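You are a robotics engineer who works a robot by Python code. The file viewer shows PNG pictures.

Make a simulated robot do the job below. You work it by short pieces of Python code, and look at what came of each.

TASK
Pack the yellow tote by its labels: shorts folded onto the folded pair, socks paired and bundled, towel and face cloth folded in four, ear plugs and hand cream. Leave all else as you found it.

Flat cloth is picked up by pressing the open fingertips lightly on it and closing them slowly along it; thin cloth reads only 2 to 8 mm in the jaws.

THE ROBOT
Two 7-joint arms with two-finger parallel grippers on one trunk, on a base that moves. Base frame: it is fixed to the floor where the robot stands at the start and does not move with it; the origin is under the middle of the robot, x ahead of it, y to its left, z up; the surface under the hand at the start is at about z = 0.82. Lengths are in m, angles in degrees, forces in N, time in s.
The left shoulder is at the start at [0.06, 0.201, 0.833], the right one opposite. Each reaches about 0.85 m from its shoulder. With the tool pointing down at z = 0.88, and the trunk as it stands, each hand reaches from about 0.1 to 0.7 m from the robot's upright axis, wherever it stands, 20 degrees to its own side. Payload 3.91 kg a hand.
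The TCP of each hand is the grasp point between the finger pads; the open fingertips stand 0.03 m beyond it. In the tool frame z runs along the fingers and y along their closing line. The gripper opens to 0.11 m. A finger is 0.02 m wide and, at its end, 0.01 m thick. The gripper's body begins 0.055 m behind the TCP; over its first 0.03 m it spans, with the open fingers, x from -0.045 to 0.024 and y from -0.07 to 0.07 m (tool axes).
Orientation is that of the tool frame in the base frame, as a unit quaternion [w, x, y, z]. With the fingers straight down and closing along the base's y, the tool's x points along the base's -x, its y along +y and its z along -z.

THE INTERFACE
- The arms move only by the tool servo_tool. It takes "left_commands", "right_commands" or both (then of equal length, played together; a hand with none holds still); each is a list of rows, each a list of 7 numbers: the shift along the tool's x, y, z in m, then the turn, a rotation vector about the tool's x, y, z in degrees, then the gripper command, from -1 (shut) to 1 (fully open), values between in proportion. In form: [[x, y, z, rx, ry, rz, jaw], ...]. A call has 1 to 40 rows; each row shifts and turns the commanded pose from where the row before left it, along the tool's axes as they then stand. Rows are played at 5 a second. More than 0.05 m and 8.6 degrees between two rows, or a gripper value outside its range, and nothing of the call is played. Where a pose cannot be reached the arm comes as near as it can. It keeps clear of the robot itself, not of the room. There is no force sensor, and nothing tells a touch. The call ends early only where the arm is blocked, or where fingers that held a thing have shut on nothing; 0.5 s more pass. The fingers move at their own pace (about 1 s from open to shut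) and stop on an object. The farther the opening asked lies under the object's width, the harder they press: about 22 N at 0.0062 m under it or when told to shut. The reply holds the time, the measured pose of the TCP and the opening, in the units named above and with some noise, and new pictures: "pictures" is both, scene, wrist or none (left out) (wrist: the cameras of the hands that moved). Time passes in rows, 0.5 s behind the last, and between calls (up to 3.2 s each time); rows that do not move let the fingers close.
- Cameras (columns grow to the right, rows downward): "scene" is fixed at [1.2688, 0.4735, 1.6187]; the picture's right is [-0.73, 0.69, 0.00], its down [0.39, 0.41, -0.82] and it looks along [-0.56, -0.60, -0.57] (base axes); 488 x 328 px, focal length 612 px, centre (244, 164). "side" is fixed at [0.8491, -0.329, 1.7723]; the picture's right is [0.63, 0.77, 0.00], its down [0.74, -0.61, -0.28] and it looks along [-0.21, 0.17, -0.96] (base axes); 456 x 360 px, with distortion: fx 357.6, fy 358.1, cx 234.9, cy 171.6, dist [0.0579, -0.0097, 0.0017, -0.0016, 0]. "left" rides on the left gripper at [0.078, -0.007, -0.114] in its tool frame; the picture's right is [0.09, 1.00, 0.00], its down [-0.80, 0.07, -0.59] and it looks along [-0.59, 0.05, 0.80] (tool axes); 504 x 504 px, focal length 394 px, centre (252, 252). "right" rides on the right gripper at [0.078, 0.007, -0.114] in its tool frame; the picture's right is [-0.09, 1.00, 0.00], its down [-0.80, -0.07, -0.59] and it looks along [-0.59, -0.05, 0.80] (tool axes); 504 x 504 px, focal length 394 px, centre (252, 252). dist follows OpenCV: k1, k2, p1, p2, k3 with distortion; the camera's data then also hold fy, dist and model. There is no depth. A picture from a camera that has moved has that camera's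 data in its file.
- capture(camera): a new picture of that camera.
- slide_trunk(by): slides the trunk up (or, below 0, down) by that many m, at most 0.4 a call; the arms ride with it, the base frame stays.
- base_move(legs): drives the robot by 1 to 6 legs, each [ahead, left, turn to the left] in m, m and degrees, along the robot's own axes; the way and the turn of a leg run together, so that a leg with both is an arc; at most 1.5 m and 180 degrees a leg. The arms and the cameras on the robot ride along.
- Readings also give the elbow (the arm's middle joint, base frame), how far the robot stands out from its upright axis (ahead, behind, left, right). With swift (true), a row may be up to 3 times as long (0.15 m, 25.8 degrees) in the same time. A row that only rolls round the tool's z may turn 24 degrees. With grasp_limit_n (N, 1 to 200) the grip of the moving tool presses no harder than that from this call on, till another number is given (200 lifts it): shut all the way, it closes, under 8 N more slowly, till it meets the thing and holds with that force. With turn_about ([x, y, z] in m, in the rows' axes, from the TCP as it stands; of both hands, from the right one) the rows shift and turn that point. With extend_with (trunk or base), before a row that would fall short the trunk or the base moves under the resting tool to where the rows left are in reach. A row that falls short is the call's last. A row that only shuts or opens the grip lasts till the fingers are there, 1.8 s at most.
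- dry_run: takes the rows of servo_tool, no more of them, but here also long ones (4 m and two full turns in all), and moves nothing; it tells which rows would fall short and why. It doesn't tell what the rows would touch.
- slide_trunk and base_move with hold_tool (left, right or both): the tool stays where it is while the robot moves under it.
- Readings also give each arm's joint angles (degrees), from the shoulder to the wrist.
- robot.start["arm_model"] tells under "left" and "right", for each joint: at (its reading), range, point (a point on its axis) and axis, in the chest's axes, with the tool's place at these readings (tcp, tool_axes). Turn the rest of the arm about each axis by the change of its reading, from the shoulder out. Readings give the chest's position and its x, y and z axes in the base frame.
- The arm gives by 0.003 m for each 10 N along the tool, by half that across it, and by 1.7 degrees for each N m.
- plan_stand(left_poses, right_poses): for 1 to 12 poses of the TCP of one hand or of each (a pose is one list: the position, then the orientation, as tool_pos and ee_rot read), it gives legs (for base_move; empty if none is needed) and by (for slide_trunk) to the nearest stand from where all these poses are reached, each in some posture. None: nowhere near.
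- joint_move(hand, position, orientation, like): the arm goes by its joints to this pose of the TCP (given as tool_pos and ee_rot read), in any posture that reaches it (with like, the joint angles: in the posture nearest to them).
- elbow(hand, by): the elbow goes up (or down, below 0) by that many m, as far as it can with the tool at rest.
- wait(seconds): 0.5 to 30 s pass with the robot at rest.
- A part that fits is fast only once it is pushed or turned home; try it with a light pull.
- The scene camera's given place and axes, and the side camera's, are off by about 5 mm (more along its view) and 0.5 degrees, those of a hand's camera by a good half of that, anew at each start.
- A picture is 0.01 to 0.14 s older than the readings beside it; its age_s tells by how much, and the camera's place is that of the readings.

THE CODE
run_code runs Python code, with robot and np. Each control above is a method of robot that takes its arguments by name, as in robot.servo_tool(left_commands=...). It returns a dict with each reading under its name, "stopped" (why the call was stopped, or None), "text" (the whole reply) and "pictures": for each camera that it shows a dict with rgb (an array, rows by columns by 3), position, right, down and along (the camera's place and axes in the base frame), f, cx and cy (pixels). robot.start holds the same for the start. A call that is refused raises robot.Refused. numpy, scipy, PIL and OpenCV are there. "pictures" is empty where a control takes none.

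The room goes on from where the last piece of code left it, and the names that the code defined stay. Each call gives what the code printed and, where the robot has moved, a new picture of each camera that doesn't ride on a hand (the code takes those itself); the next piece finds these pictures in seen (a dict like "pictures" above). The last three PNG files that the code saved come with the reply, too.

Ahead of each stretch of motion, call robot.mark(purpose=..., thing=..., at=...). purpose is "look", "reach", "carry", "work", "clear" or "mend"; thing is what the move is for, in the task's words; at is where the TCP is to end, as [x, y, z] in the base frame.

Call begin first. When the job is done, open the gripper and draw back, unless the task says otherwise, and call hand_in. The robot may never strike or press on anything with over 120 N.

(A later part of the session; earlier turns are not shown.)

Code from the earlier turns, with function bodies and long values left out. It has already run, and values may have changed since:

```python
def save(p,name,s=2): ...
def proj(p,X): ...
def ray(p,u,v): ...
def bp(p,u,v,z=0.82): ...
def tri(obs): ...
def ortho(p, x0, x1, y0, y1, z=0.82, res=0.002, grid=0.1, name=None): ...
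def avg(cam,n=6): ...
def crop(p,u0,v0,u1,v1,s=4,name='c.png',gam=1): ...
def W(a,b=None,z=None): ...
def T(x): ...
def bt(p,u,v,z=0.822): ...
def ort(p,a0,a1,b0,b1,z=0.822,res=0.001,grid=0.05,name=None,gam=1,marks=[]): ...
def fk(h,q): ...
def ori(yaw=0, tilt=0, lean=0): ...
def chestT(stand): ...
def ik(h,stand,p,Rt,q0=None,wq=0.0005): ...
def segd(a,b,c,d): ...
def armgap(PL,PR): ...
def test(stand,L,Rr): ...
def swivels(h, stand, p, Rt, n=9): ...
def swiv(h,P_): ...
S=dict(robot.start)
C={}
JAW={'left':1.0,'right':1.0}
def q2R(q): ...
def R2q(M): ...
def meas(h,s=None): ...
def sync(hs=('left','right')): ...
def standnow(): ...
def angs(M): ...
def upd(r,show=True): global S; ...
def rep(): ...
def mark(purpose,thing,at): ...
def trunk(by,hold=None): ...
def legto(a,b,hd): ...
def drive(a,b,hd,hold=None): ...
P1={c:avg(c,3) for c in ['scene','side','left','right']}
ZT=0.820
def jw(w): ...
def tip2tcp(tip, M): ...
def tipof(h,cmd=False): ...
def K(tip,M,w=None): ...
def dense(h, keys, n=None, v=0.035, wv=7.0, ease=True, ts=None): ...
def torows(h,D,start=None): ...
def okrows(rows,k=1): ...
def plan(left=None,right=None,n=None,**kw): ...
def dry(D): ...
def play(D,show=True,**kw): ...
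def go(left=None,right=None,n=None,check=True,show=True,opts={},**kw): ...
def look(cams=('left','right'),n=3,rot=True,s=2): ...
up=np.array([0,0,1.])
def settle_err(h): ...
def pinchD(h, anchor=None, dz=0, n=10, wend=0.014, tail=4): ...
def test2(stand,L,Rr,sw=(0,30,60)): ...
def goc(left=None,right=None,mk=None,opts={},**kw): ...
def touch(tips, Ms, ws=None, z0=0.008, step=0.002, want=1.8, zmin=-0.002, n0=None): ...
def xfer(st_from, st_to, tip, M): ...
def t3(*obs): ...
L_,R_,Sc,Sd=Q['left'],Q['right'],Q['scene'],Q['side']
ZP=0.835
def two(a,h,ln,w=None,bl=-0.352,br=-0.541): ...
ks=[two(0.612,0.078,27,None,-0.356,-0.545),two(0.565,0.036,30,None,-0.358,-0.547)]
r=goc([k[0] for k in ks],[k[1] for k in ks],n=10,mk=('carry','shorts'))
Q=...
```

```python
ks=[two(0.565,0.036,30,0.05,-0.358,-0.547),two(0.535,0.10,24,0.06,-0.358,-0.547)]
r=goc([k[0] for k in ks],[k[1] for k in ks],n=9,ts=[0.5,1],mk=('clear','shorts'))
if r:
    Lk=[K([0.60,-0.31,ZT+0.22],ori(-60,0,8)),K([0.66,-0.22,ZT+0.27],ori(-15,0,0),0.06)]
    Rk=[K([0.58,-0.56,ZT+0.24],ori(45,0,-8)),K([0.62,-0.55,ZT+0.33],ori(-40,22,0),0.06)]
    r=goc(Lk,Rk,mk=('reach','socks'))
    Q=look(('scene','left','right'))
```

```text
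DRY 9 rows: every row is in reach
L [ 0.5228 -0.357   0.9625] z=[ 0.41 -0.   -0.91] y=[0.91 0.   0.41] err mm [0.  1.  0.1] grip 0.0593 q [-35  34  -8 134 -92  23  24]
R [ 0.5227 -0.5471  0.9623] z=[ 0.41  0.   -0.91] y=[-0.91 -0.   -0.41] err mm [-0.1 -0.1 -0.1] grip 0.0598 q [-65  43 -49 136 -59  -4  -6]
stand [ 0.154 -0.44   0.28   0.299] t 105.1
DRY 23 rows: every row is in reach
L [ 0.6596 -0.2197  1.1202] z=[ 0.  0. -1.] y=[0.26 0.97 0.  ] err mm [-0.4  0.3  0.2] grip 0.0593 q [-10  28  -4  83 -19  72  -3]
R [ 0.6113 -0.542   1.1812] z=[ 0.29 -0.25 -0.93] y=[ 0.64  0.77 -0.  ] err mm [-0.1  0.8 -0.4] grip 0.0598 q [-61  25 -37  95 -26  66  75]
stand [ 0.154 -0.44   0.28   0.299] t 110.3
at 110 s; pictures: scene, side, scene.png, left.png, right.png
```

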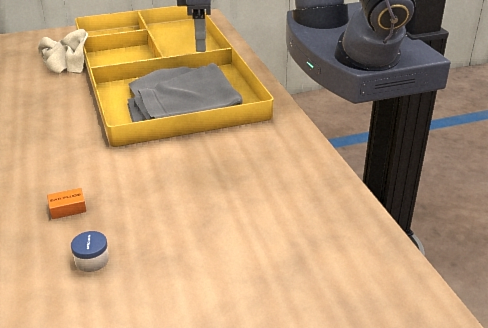

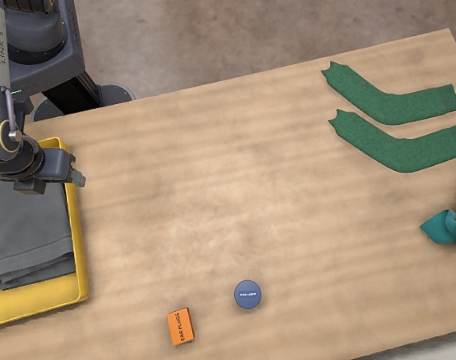

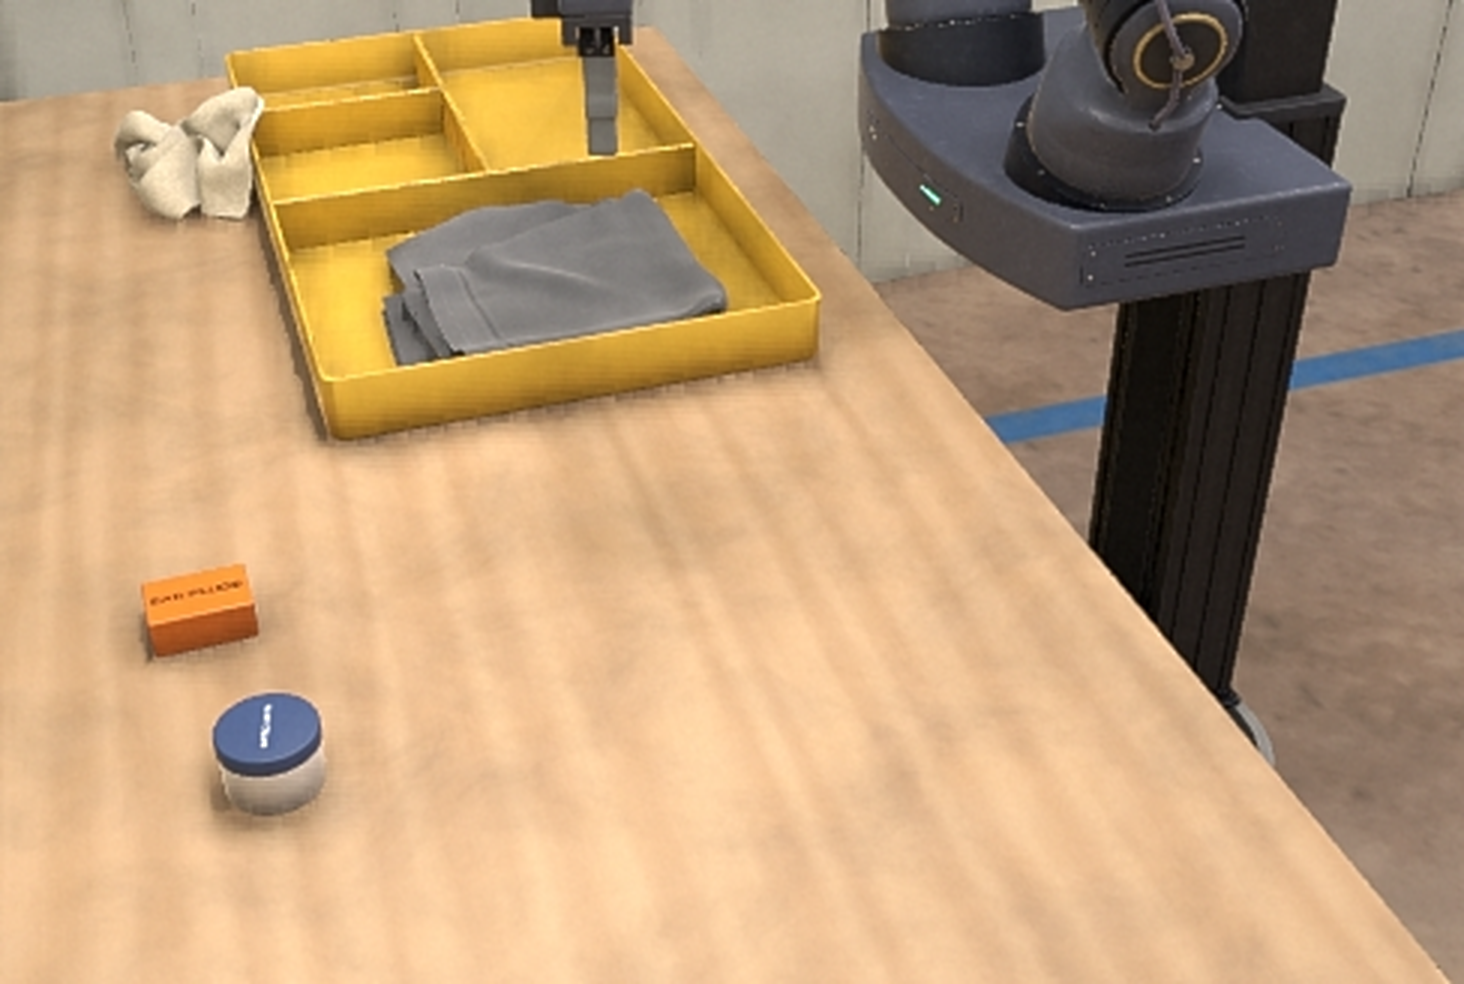

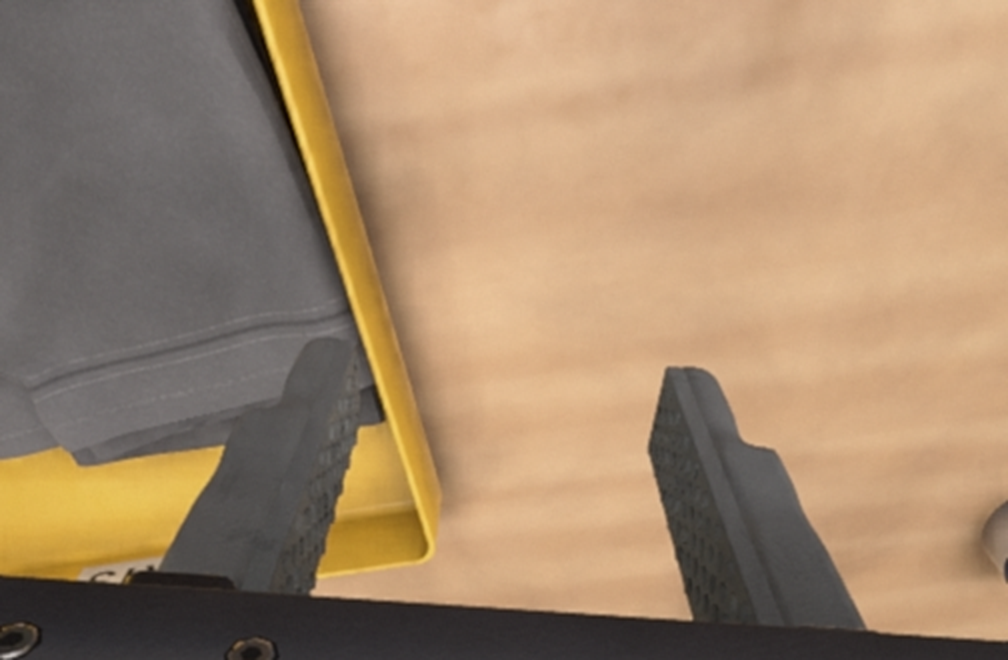

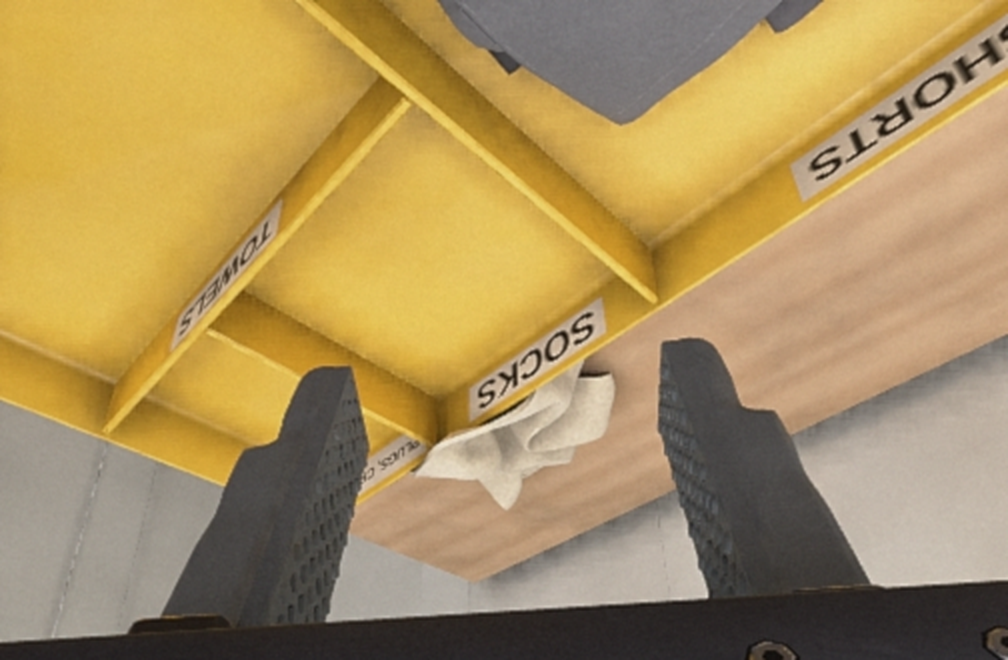

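```python
PT=dict(Q)
ort(PT['right'],0.42,1.1,-1.1,-0.5,z=0.877,res=0.0007,name='o1.png')
for nm,uv in dict(divX=(405,103),div_far=(655,300),T_mid=(210,332),mid_far=(432,447),right_end=(105,432)).items():
    print(nm,bt(PT['right'],uv[0]/2,uv[1]/2,0.877))
mark('reach','socks',[0.62,0.72,1.12])
drive(0.115,0.49,0)
Q=look(('left','right'))
```

```text
divX [ 0.6671 -0.6531  0.877 ]
div_far [ 0.8699 -0.644   0.877 ]
T_mid [ 0.6763 -0.8695  0.877 ]
mid_far [ 0.8721 -0.8685  0.877 ]
right_end [ 0.6714 -1.0279  0.877 ]
leg [-0.037  0.931 -0.28 ]
L [0.6235 0.7131 1.1194] z=[ 0.  0. -1.] y=[0.27 0.96 0.  ] err mm [0. 0. 0.] grip 0.0593 q [-10  28  -4  83 -19  72  -3]
R [0.5739 0.3906 1.1811] z=[ 0.29 -0.25 -0.93] y=[ 0.65  0.76 -0.  ] err mm [0. 0. 0.] grip 0.0598 q [-61  25 -37  95 -26  66  74]
stand [ 0.115  0.498 -0.12   0.299] t 115.3
at 115 s; pictures: scene, side, o1.png, left.png, right.png
```

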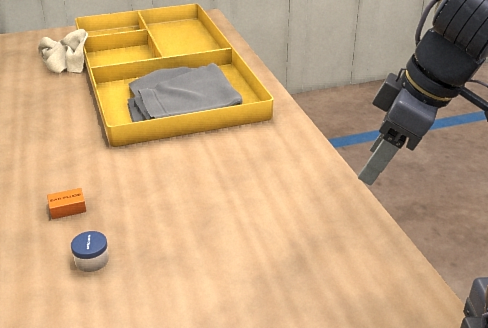

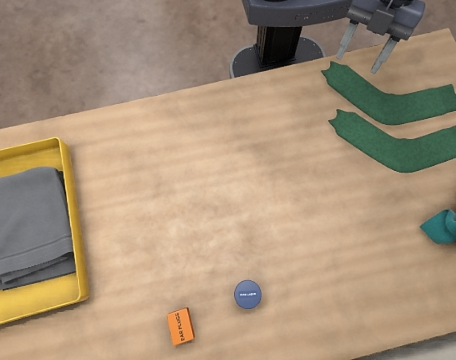

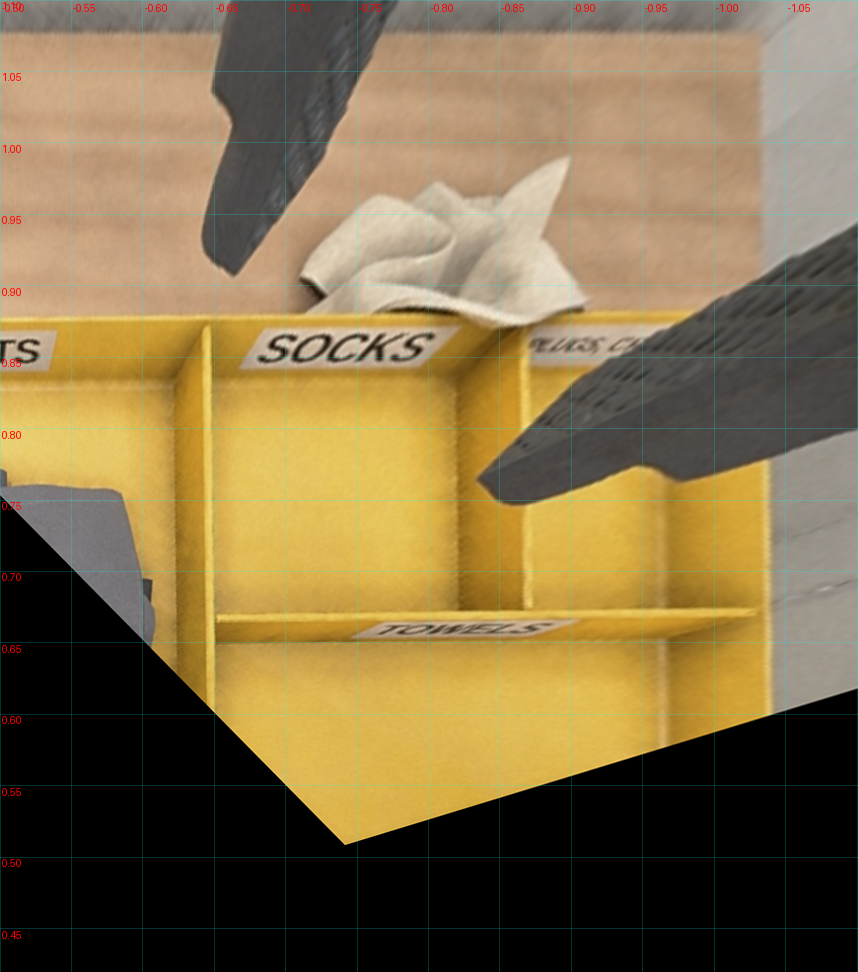

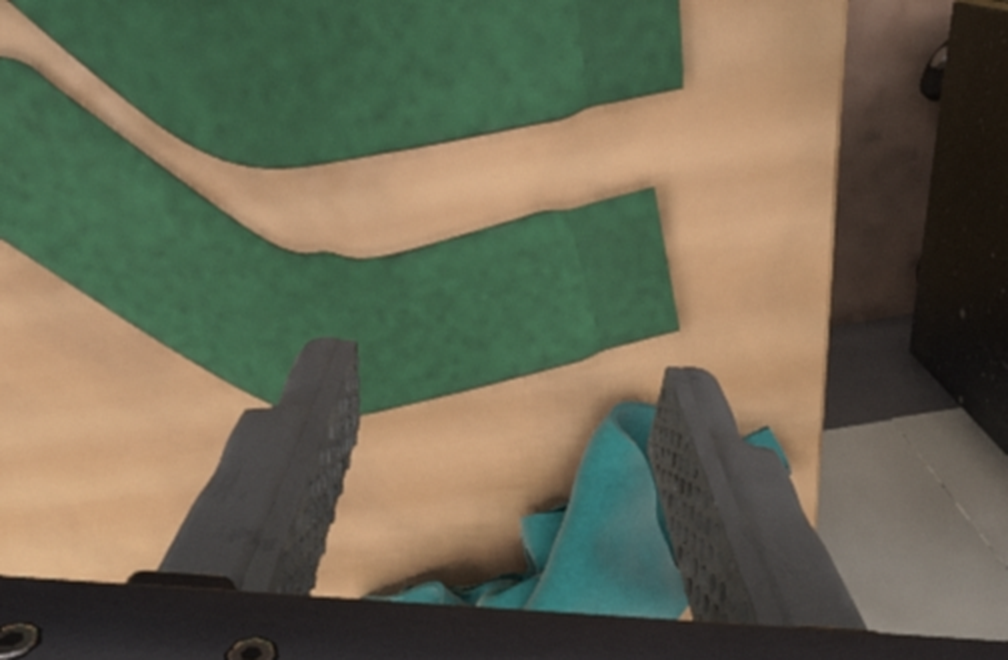

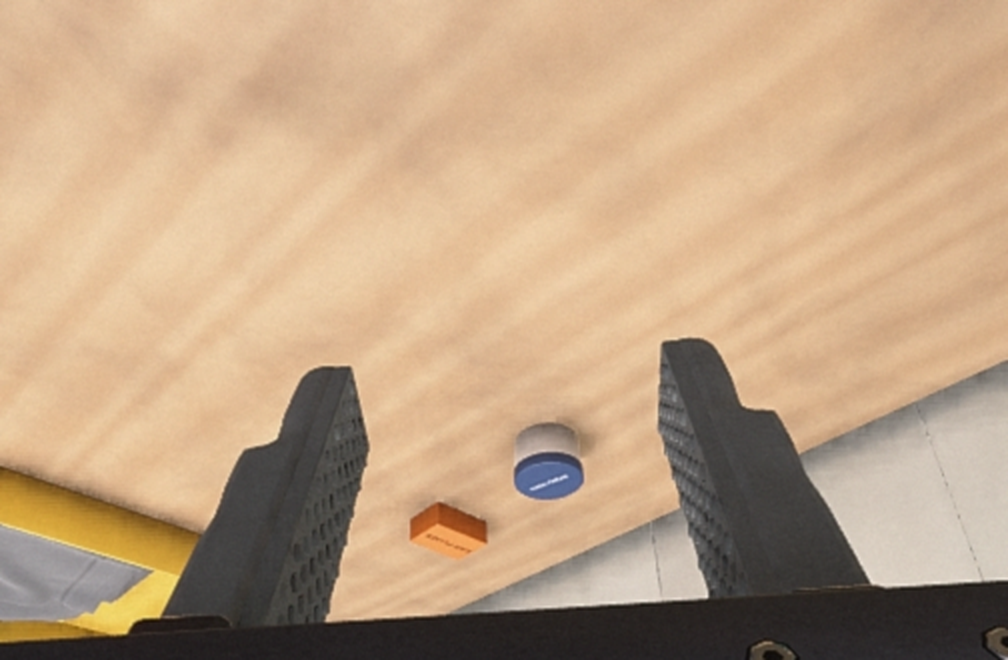

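```python
Q['side']=avg('side',5)
ort(Q['side'],0.35,1.1,0.35,0.95,z=0.823,res=0.0007,name='o1.png')
ort(Q['left'],0.35,1.1,0.35,0.95,z=0.823,res=0.0007,name='o2.png')
print('cart',bt(Q['left'],912/2,355/2,0.1),bt(Q['left'],935/2,80/2,0.03))
```

```text
cart [1.2008 1.2593 0.1   ] [0.823  1.2719 0.03  ]
at 115 s; pictures: o1.png, o2.png
```

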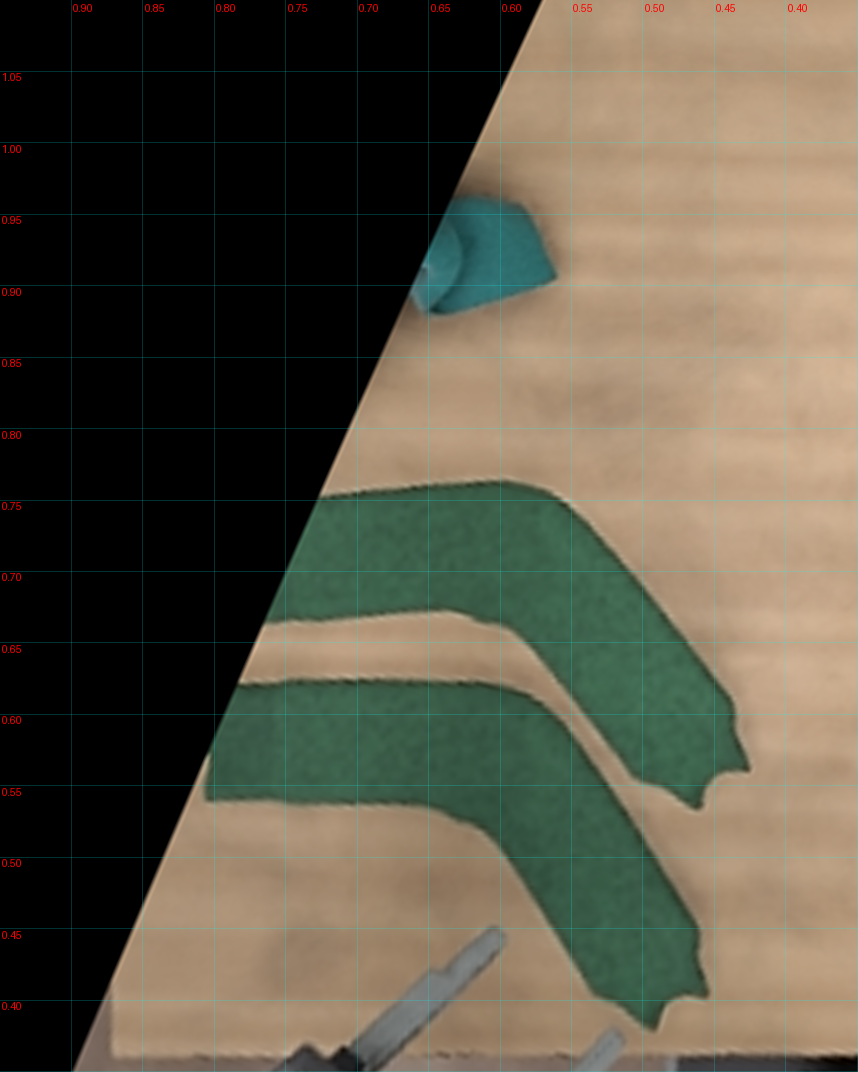

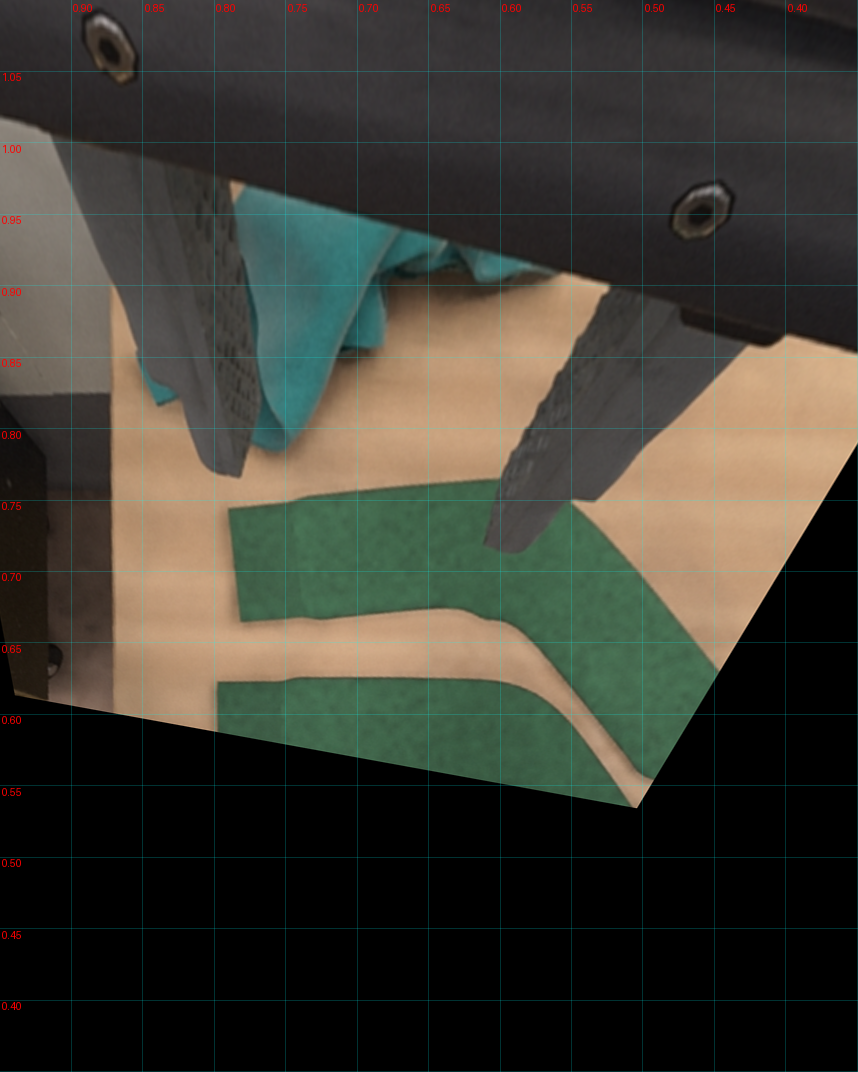

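```python
tL=np.array([0.708,0.735,ZT]); tR=np.array([0.595,0.479,ZT]); ML=ori(5,0); MR=ori(-51,0)
r=goc([K(tL+[-0.01,0,0.10],ML,0.06),K(tL+up*0.02,ML)],[K(tR+[0,-0.02,0.11],ori(-50,5),0.06),K(tR+up*0.02,MR)],mk=('reach','socks'))
if r:
    touch({'left':tL,'right':tR},{'left':ML,'right':MR},z0=0.002,n0=3,want=1.3)
    Q=look(('left','right'))
```

```text
DRY 12 rows: every row is in reach
L [0.7085 0.7354 0.8695] z=[-0.01 -0.   -1.  ] y=[-0.09  1.   -0.  ] err mm [ 0.5  0.4 -0.5] grip 0.0593 q [  1  62 -10  69 -15  49  10]
R [0.5946 0.4801 0.8701] z=[-0. -0. -1.] y=[ 0.78  0.63 -0.  ] err mm [-0.4  1.1  0.1] grip 0.0598 q [-34  64 -20  90  -1  36  76]
stand [ 0.115  0.498 -0.12   0.299] t 118.3
{'left': 0.002, 'right': 0.002} {'left': 1.7, 'right': 0.6}
{'left': 0.002, 'right': 0.0} {'left': 1.5, 'right': 1.9}
at 120 s; pictures: scene, side, left.png, right.png
```

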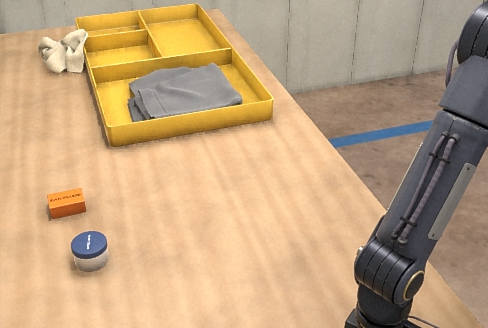

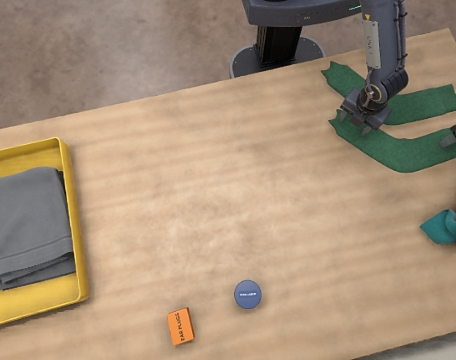

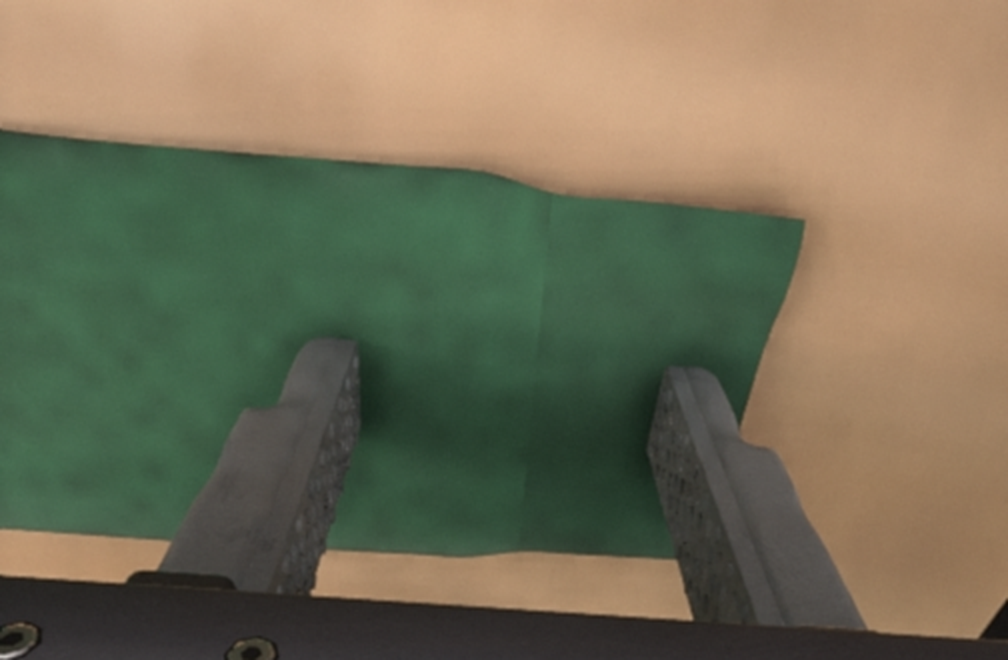

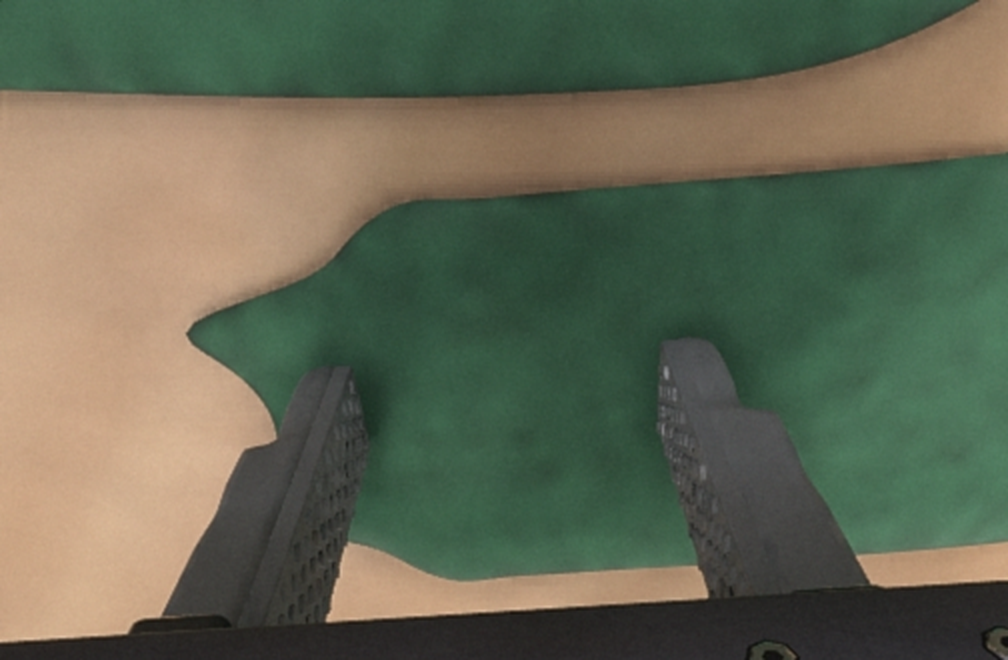

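```python
def pinch(anch,rate=0.006):
    zc={h:C[h][0][2] for h in anch}
    for att in range(4):
        w=max((JAW[h]+1)*0.055 for h in anch); n=max(1,int(round((w-0.014)/rate)))
        D={h:pinchD(h,anch[h],zc[h]-C[h][0][2],n=n) if w>0.017 else [(C[h][0]+up*(zc[h]-C[h][0][2]),C[h][1],-1.0)]*3 for h in anch}
        r=robot.servo_tool(**{h+'_commands':torows(h,d) for h,d in D.items()}); upd(r,False)
        if not r['stopped']:
            for h,d in D.items(): C[h]=d[-1][:2]; JAW[h]=-1.0
            break
        sync(list(anch))
        for h in anch: JAW[h]=jw(S[h+'_grip_width']); zc[h]=max(zc[h],C[h][0][2]-0.002)
        if max(S[h+'_grip_width'] for h in anch)<0.003: 
            for h in anch: JAW[h]=-1.0
            break
    rep()
pinch({'left':[0,-1,0],'right':[1,1,0]})
Q=look(('left','right'))
print(tipof('left'),tipof('right'))
```

```text
L [0.7099 0.7084 0.8531] z=[-0. -0. -1.] y=[-0.08  1.   -0.  ] err mm [-0.4  0.3  1.1] grip 0.0049 q [ -2  64 -10  68 -15  47  12]
R [0.6158 0.4968 0.8522] z=[ 0. -0. -1.] y=[ 0.77  0.63 -0.  ] err mm [-0.2  0.8  2.2] grip 0.0049 q [-34  69 -20  83   0  38  76]
stand [ 0.115  0.498 -0.12   0.299] t 122.6
[0.7098 0.7084 0.8231] [0.6159 0.4966 0.8221]
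at 123 s; pictures: scene, side, left.png, right.png
```

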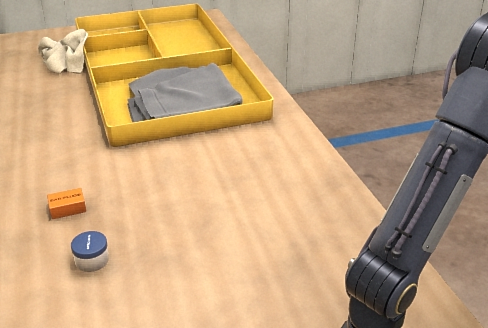

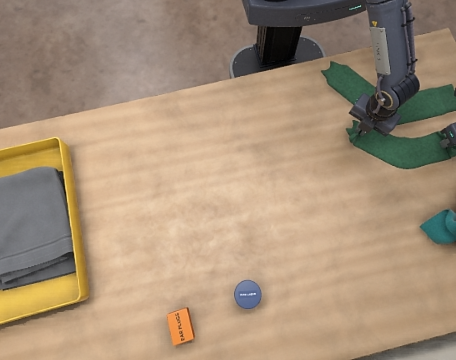

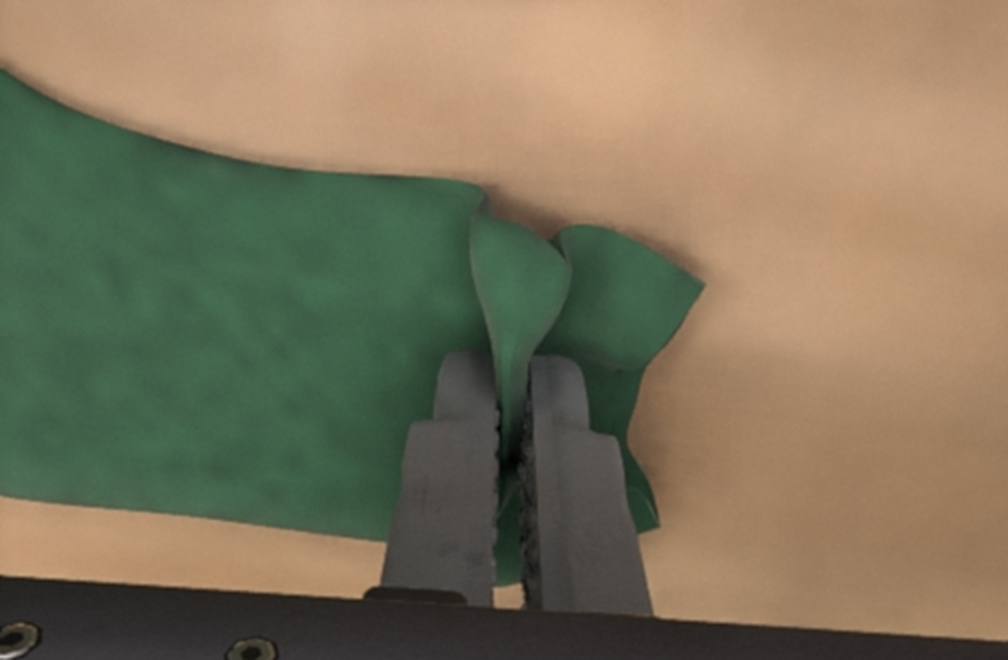

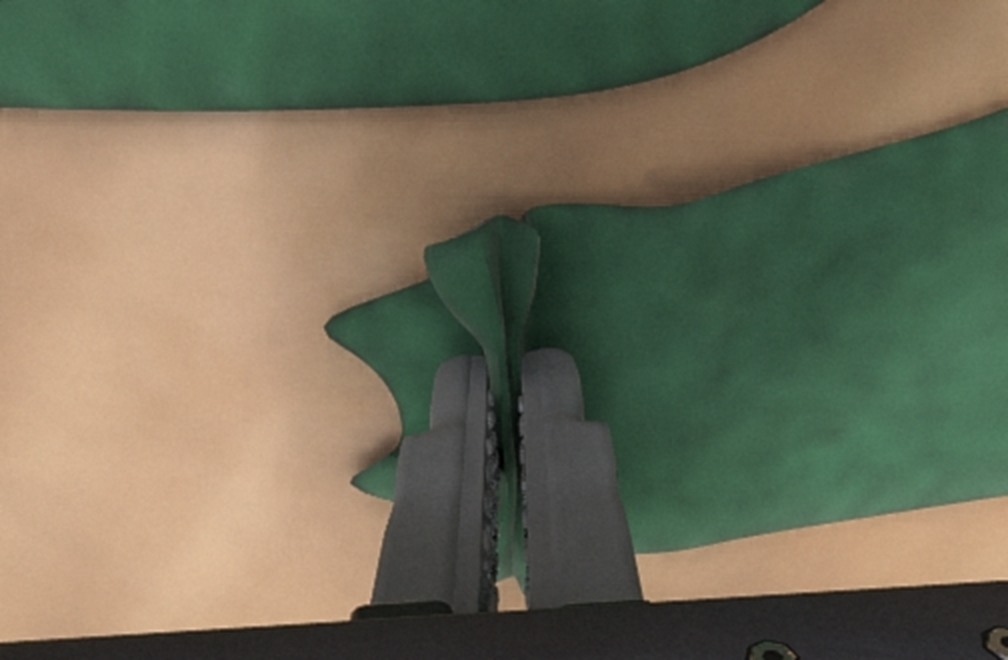

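```python
gL=np.array([0.579,0.721,ZT]); gR=np.array([0.4635,0.521,ZT]); ML2=ori(-1,0); MR2=ori(-57,0)
l0=tipof('left',True); r0=tipof('right',True); l0[2]=r0[2]=ZT
Lk=[K(l0+[-0.012,0.001,0.055],ori(4.5,0)),K(gL+[0.02,-0.002,0.06],ori(0,0)),K(gL+up*0.02,ML2)]
Rk=[K(r0+[-0.014,0.002,0.055],ori(-51.5,0)),K(gR+[0.022,-0.003,0.06],ori(-56,0)),K(gR+up*0.02,MR2)]
r=goc(Lk,Rk,n=16,ts=[0.28,0.78,1],mk=('carry','socks'))
if r: Q=look(('left','right','side'))
```

```text
DRY 16 rows: every row is in reach
L [0.5786 0.7216 0.8695] z=[-0. -0. -1.] y=[ 0.01  1.   -0.  ] err mm [-0.4  0.6 -0.5] grip 0.0049 q [ -4  49 -14 103 -20  29  12]
R [0.4628 0.5212 0.8702] z=[ 0. -0. -1.] y=[ 0.84  0.54 -0.  ] err mm [-0.7  0.2  0.2] grip 0.0049 q [-52  61 -21 111   6  23  90]
stand [ 0.115  0.498 -0.12   0.299] t 126.2
at 126 s; pictures: scene, side, left.png, right.png, side.png
```

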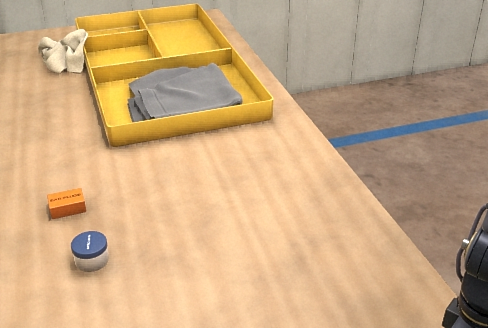

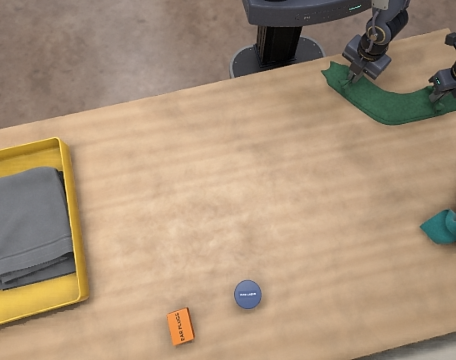

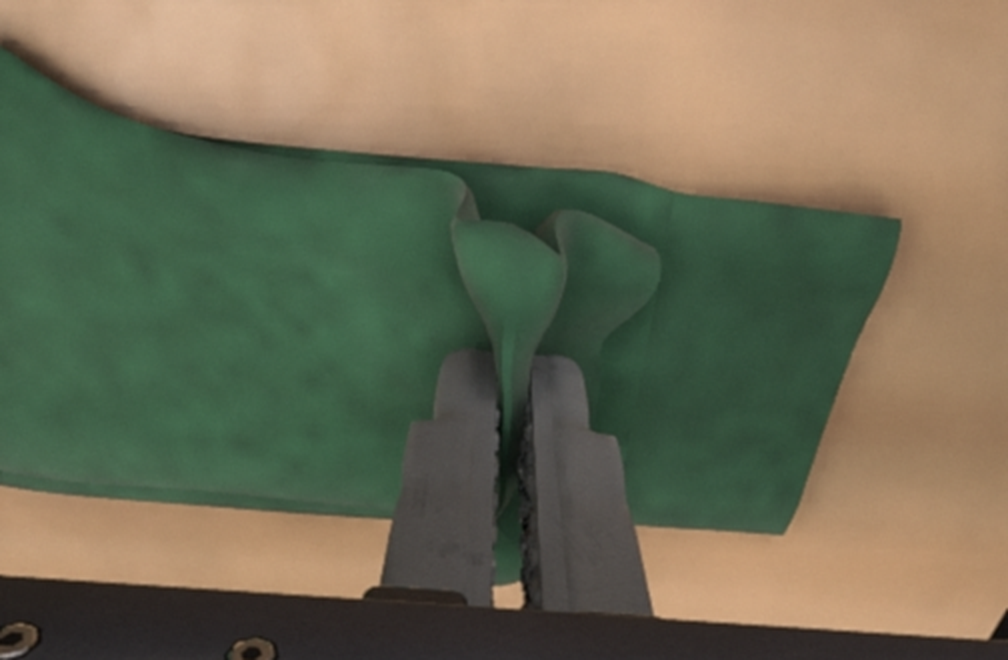

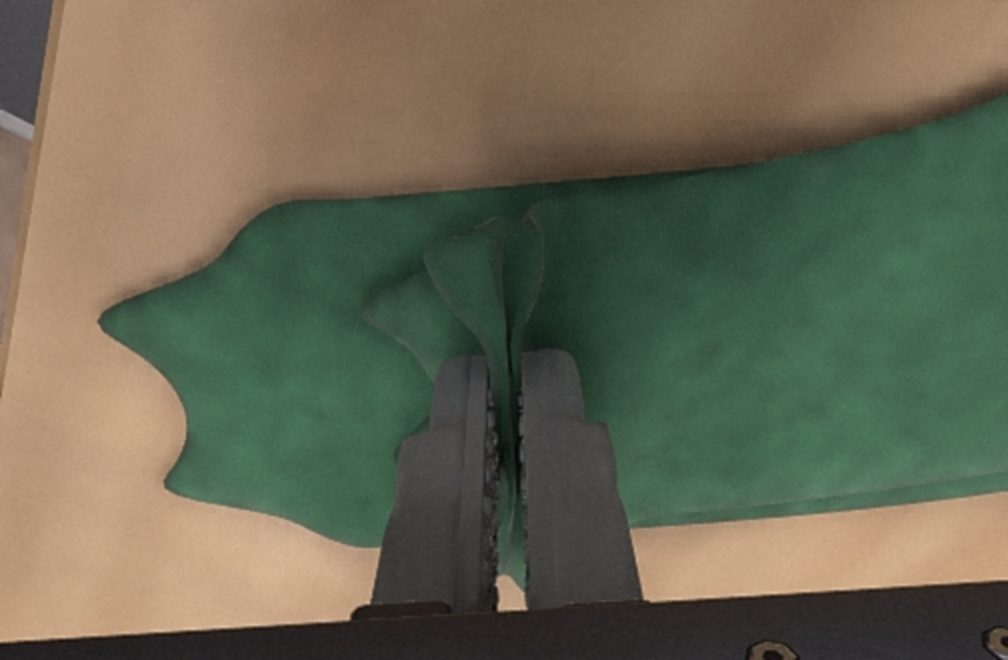

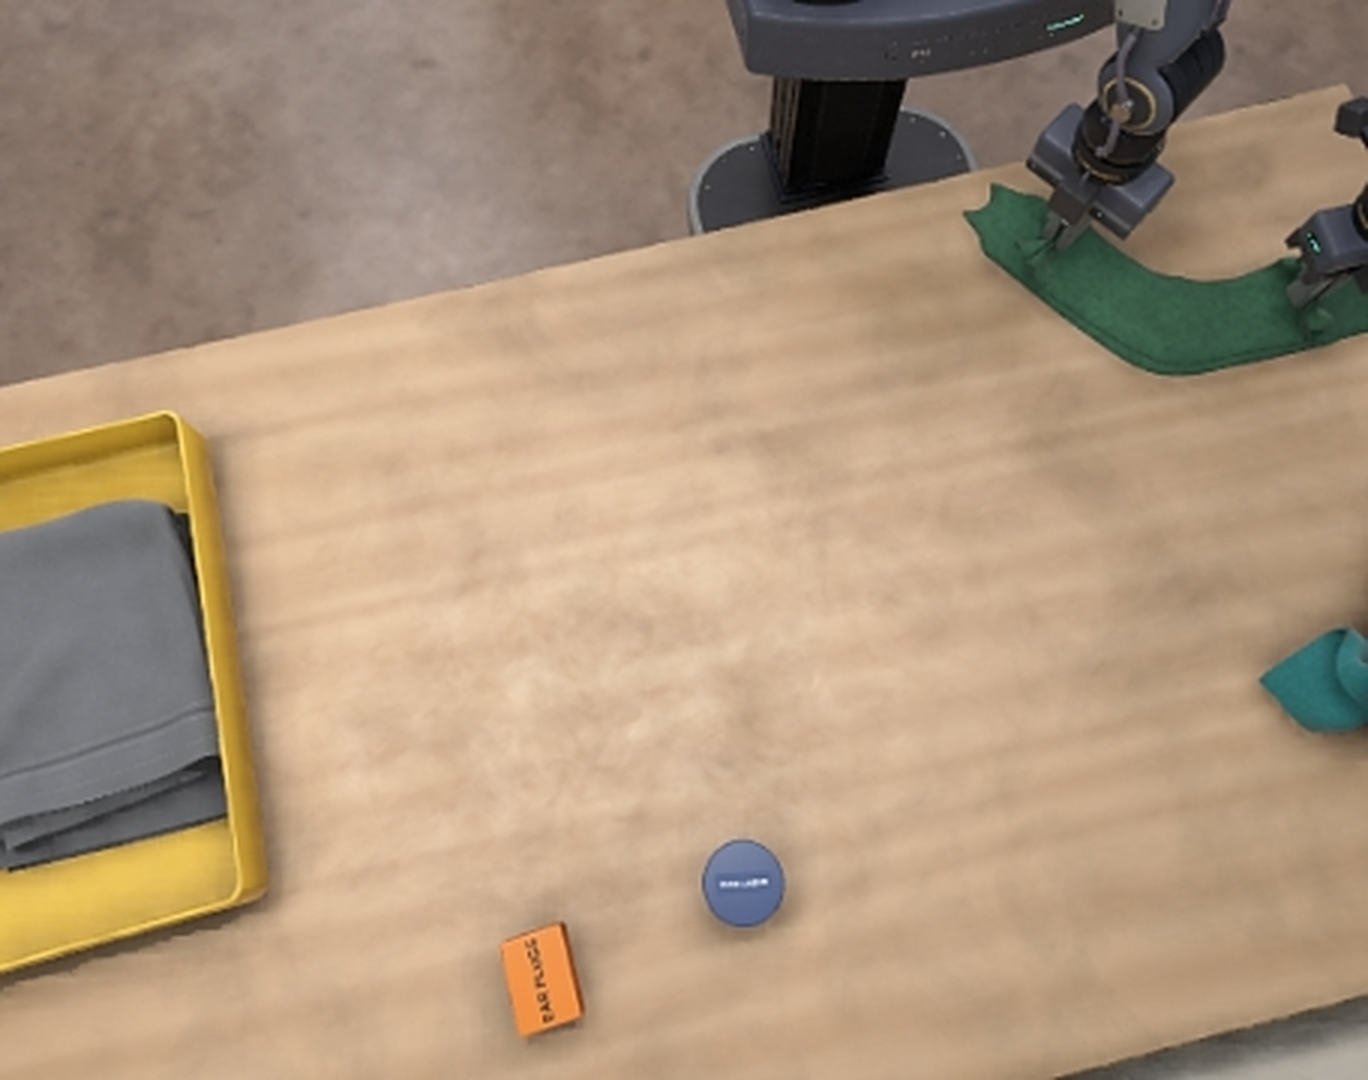

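```python
oL=np.array([0,1,0.]); oR=-MR2[:,1]*np.sign(MR2[0,1])
Lk=[K(gL+[0.004,0,0.017]+oL*0.004,ML2,0.02),K(gL+[0.004,0,0.02]+oL*0.033,ML2,0.075),K(gL+[-0.02,0.02,0.14],ML2,0.085)]
Rk=[K(gR+[0.003,-0.003,0.017]+oR*0.004,MR2,0.02),K(gR+[0.003,-0.003,0.02]+oR*0.033,MR2,0.075),K(gR+[0.02,0.0,0.13],ori(-48,0),0.085)]
r=goc(Lk,Rk,n=13,ts=[0.2,0.55,1],mk=('clear','socks'))
if r: Q=look(('left','right','side'))
```

```text
DRY 13 rows: every row is in reach
L [0.559  0.7408 0.9898] z=[-0.   -0.01 -1.  ] y=[ 0.02  1.   -0.01] err mm [-0.  -0.2 -0.2] grip 0.0845 q [ -7  29 -12 107 -20  45   9]
R [0.4834 0.5219 0.9808] z=[-0.  0. -1.] y=[ 0.74  0.67 -0.  ] err mm [-0.1  0.9  0.8] grip 0.0842 q [-54  46 -22 107  -1  41  85]
stand [ 0.115  0.498 -0.12   0.299] t 134.7
at 135 s; pictures: scene, side, left.png, right.png, side.png
```

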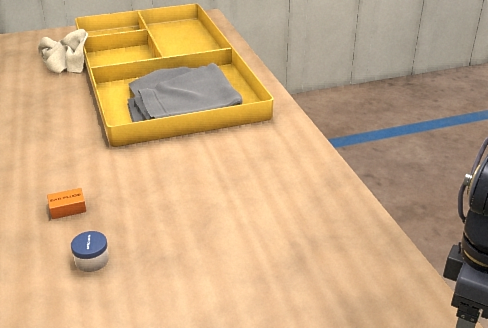

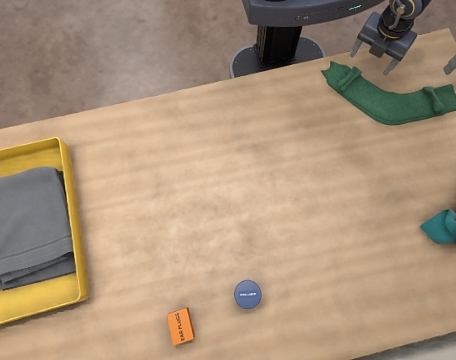

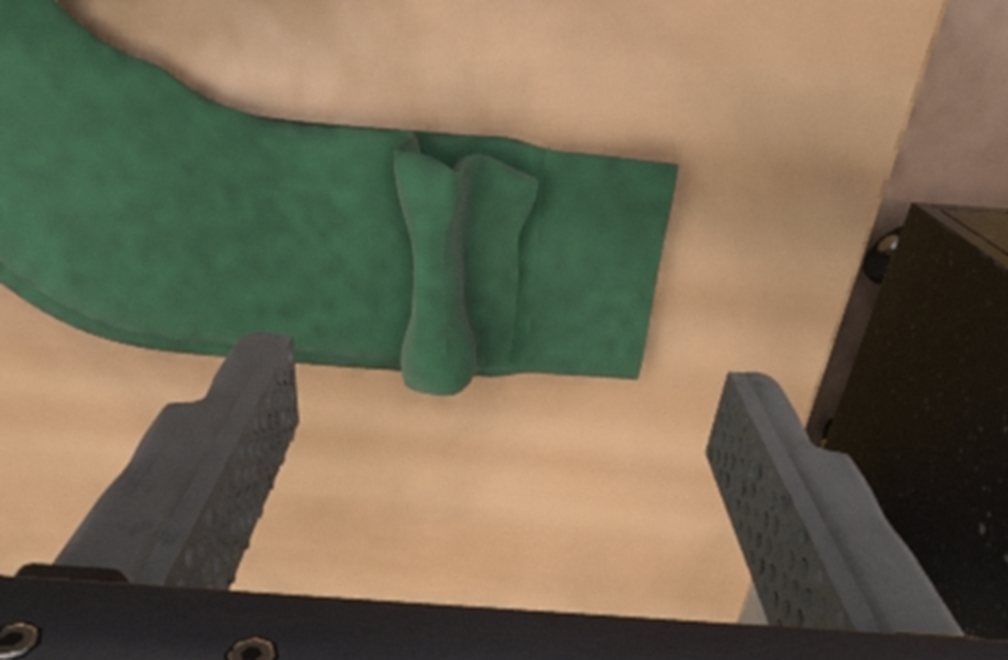

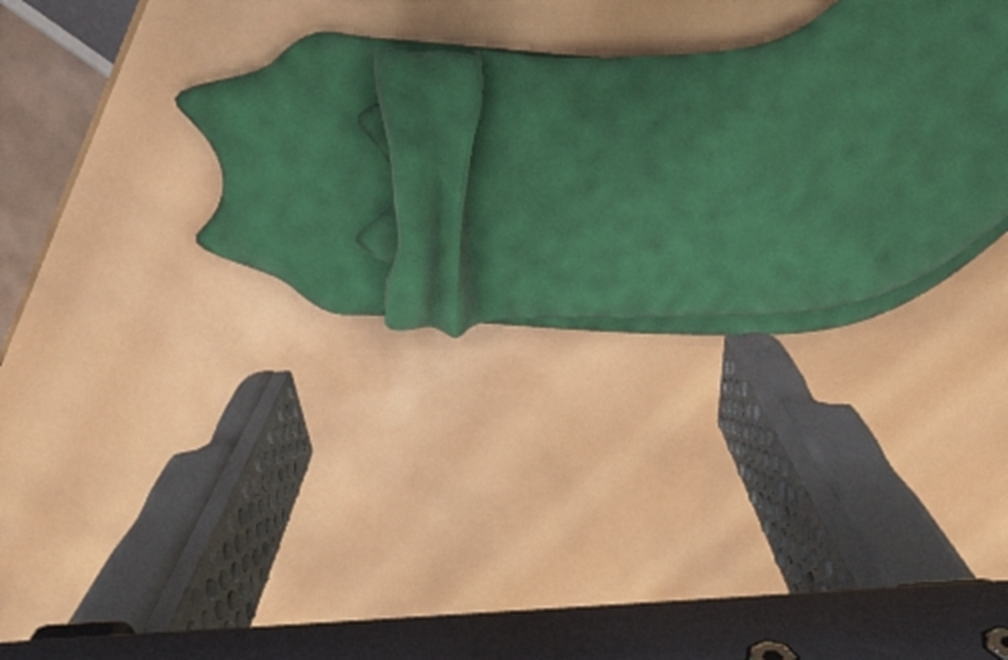

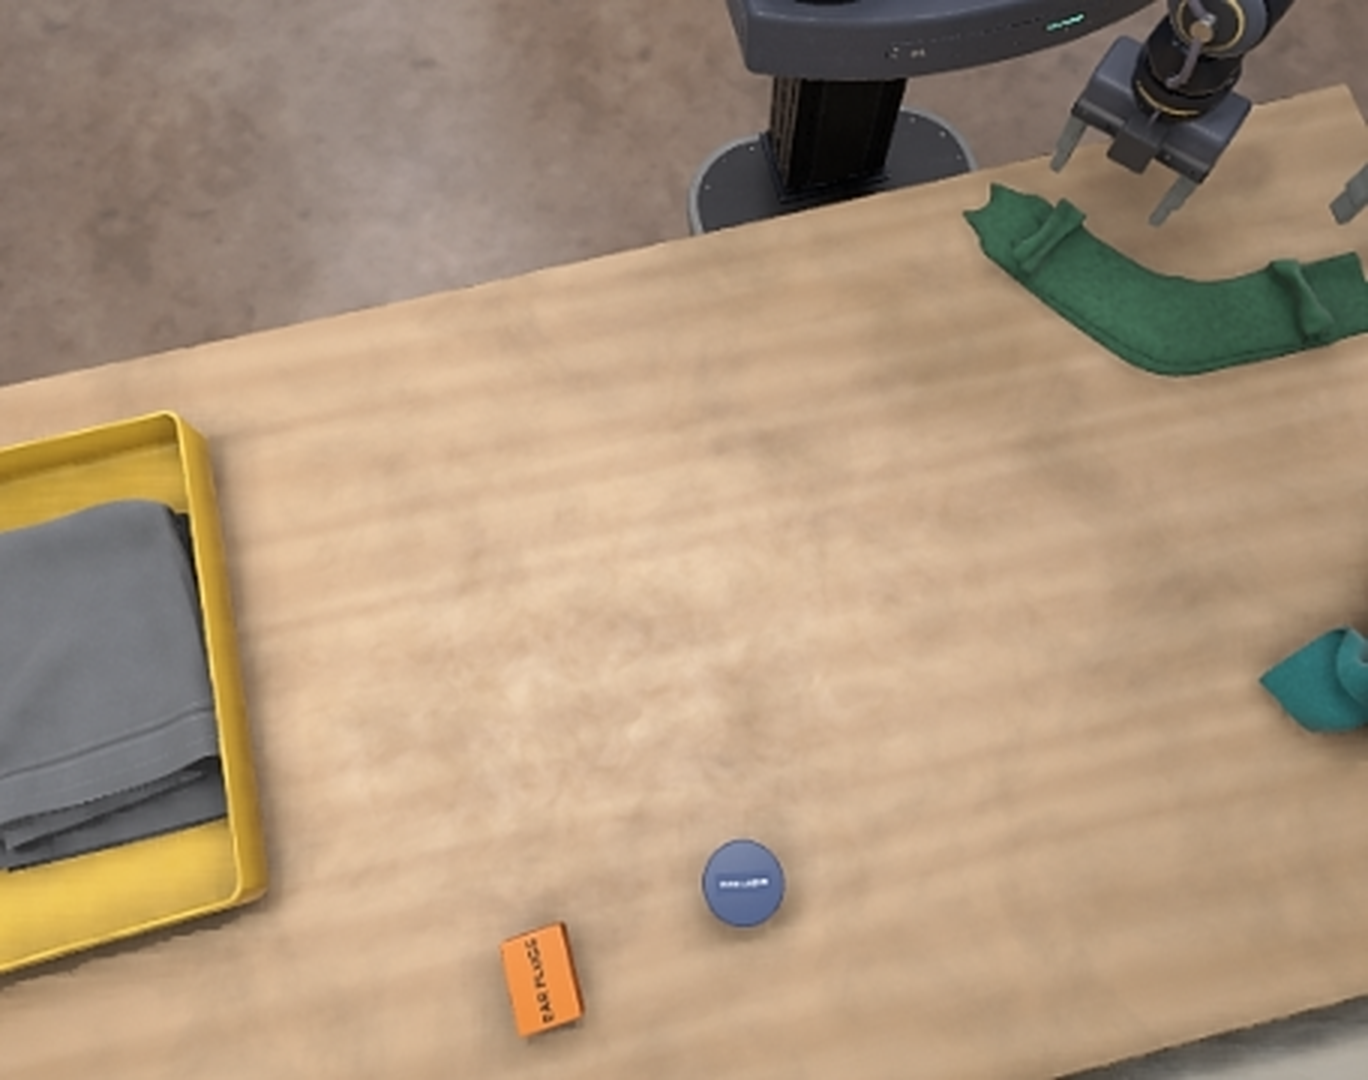

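```python
tR=np.array([0.567,0.598,ZT]); MR=ori(-28,0)
Lk=[K([0.62,0.80,ZT+0.27],ori(0,15),0.085),K([0.64,0.82,ZT+0.33],ori(-8,22),0.085)]
Rk=[K(tR+[-0.02,-0.02,0.08],ori(-33,0),0.08),K(tR+up*0.02,MR,0.08)]
r=goc(Lk,Rk,mk=('reach','socks'))
if r:
    touch({'right':tR},{'right':MR},z0=0.003,n0=3,want=1.3)
    pinch({'right':None})
    Q=look(('left','right'))
```

```text
DRY 8 rows: every row is in reach
L [0.629  0.8216 1.1817] z=[ 0.37 -0.05 -0.93] y=[0.14 0.99 0.  ] err mm [ 0.1 -0.   0.1] grip 0.0845 q [ -1  12  -9  89 -13  55 -14]
R [0.5669 0.5987 0.8703] z=[-0.  0. -1.] y=[ 0.47  0.88 -0.  ] err mm [-0.1  0.7  0.3] grip 0.0811 q [-43  71 -14  80  -4  42  68]
stand [ 0.115  0.498 -0.12   0.299] t 136.8
{'right': 0.003} {'right': 1.3}
L [0.6287 0.8217 1.1811] z=[ 0.37 -0.05 -0.93] y=[0.14 0.99 0.  ] err mm [-0.2  0.1 -0.5] grip 0.0845 q [ -1  12  -9  89 -13  55 -14]
R [0.5667 0.5998 0.8548] z=[ 0. -0. -1.] y=[0.47 0.88 0.  ] err mm [-0.3  1.8  1.8] grip 0.0083 q [-43  73 -14  80  -4  40  68]
stand [ 0.115  0.498 -0.12   0.299] t 148.2
at 148 s; pictures: scene, side, left.png, right.png
```

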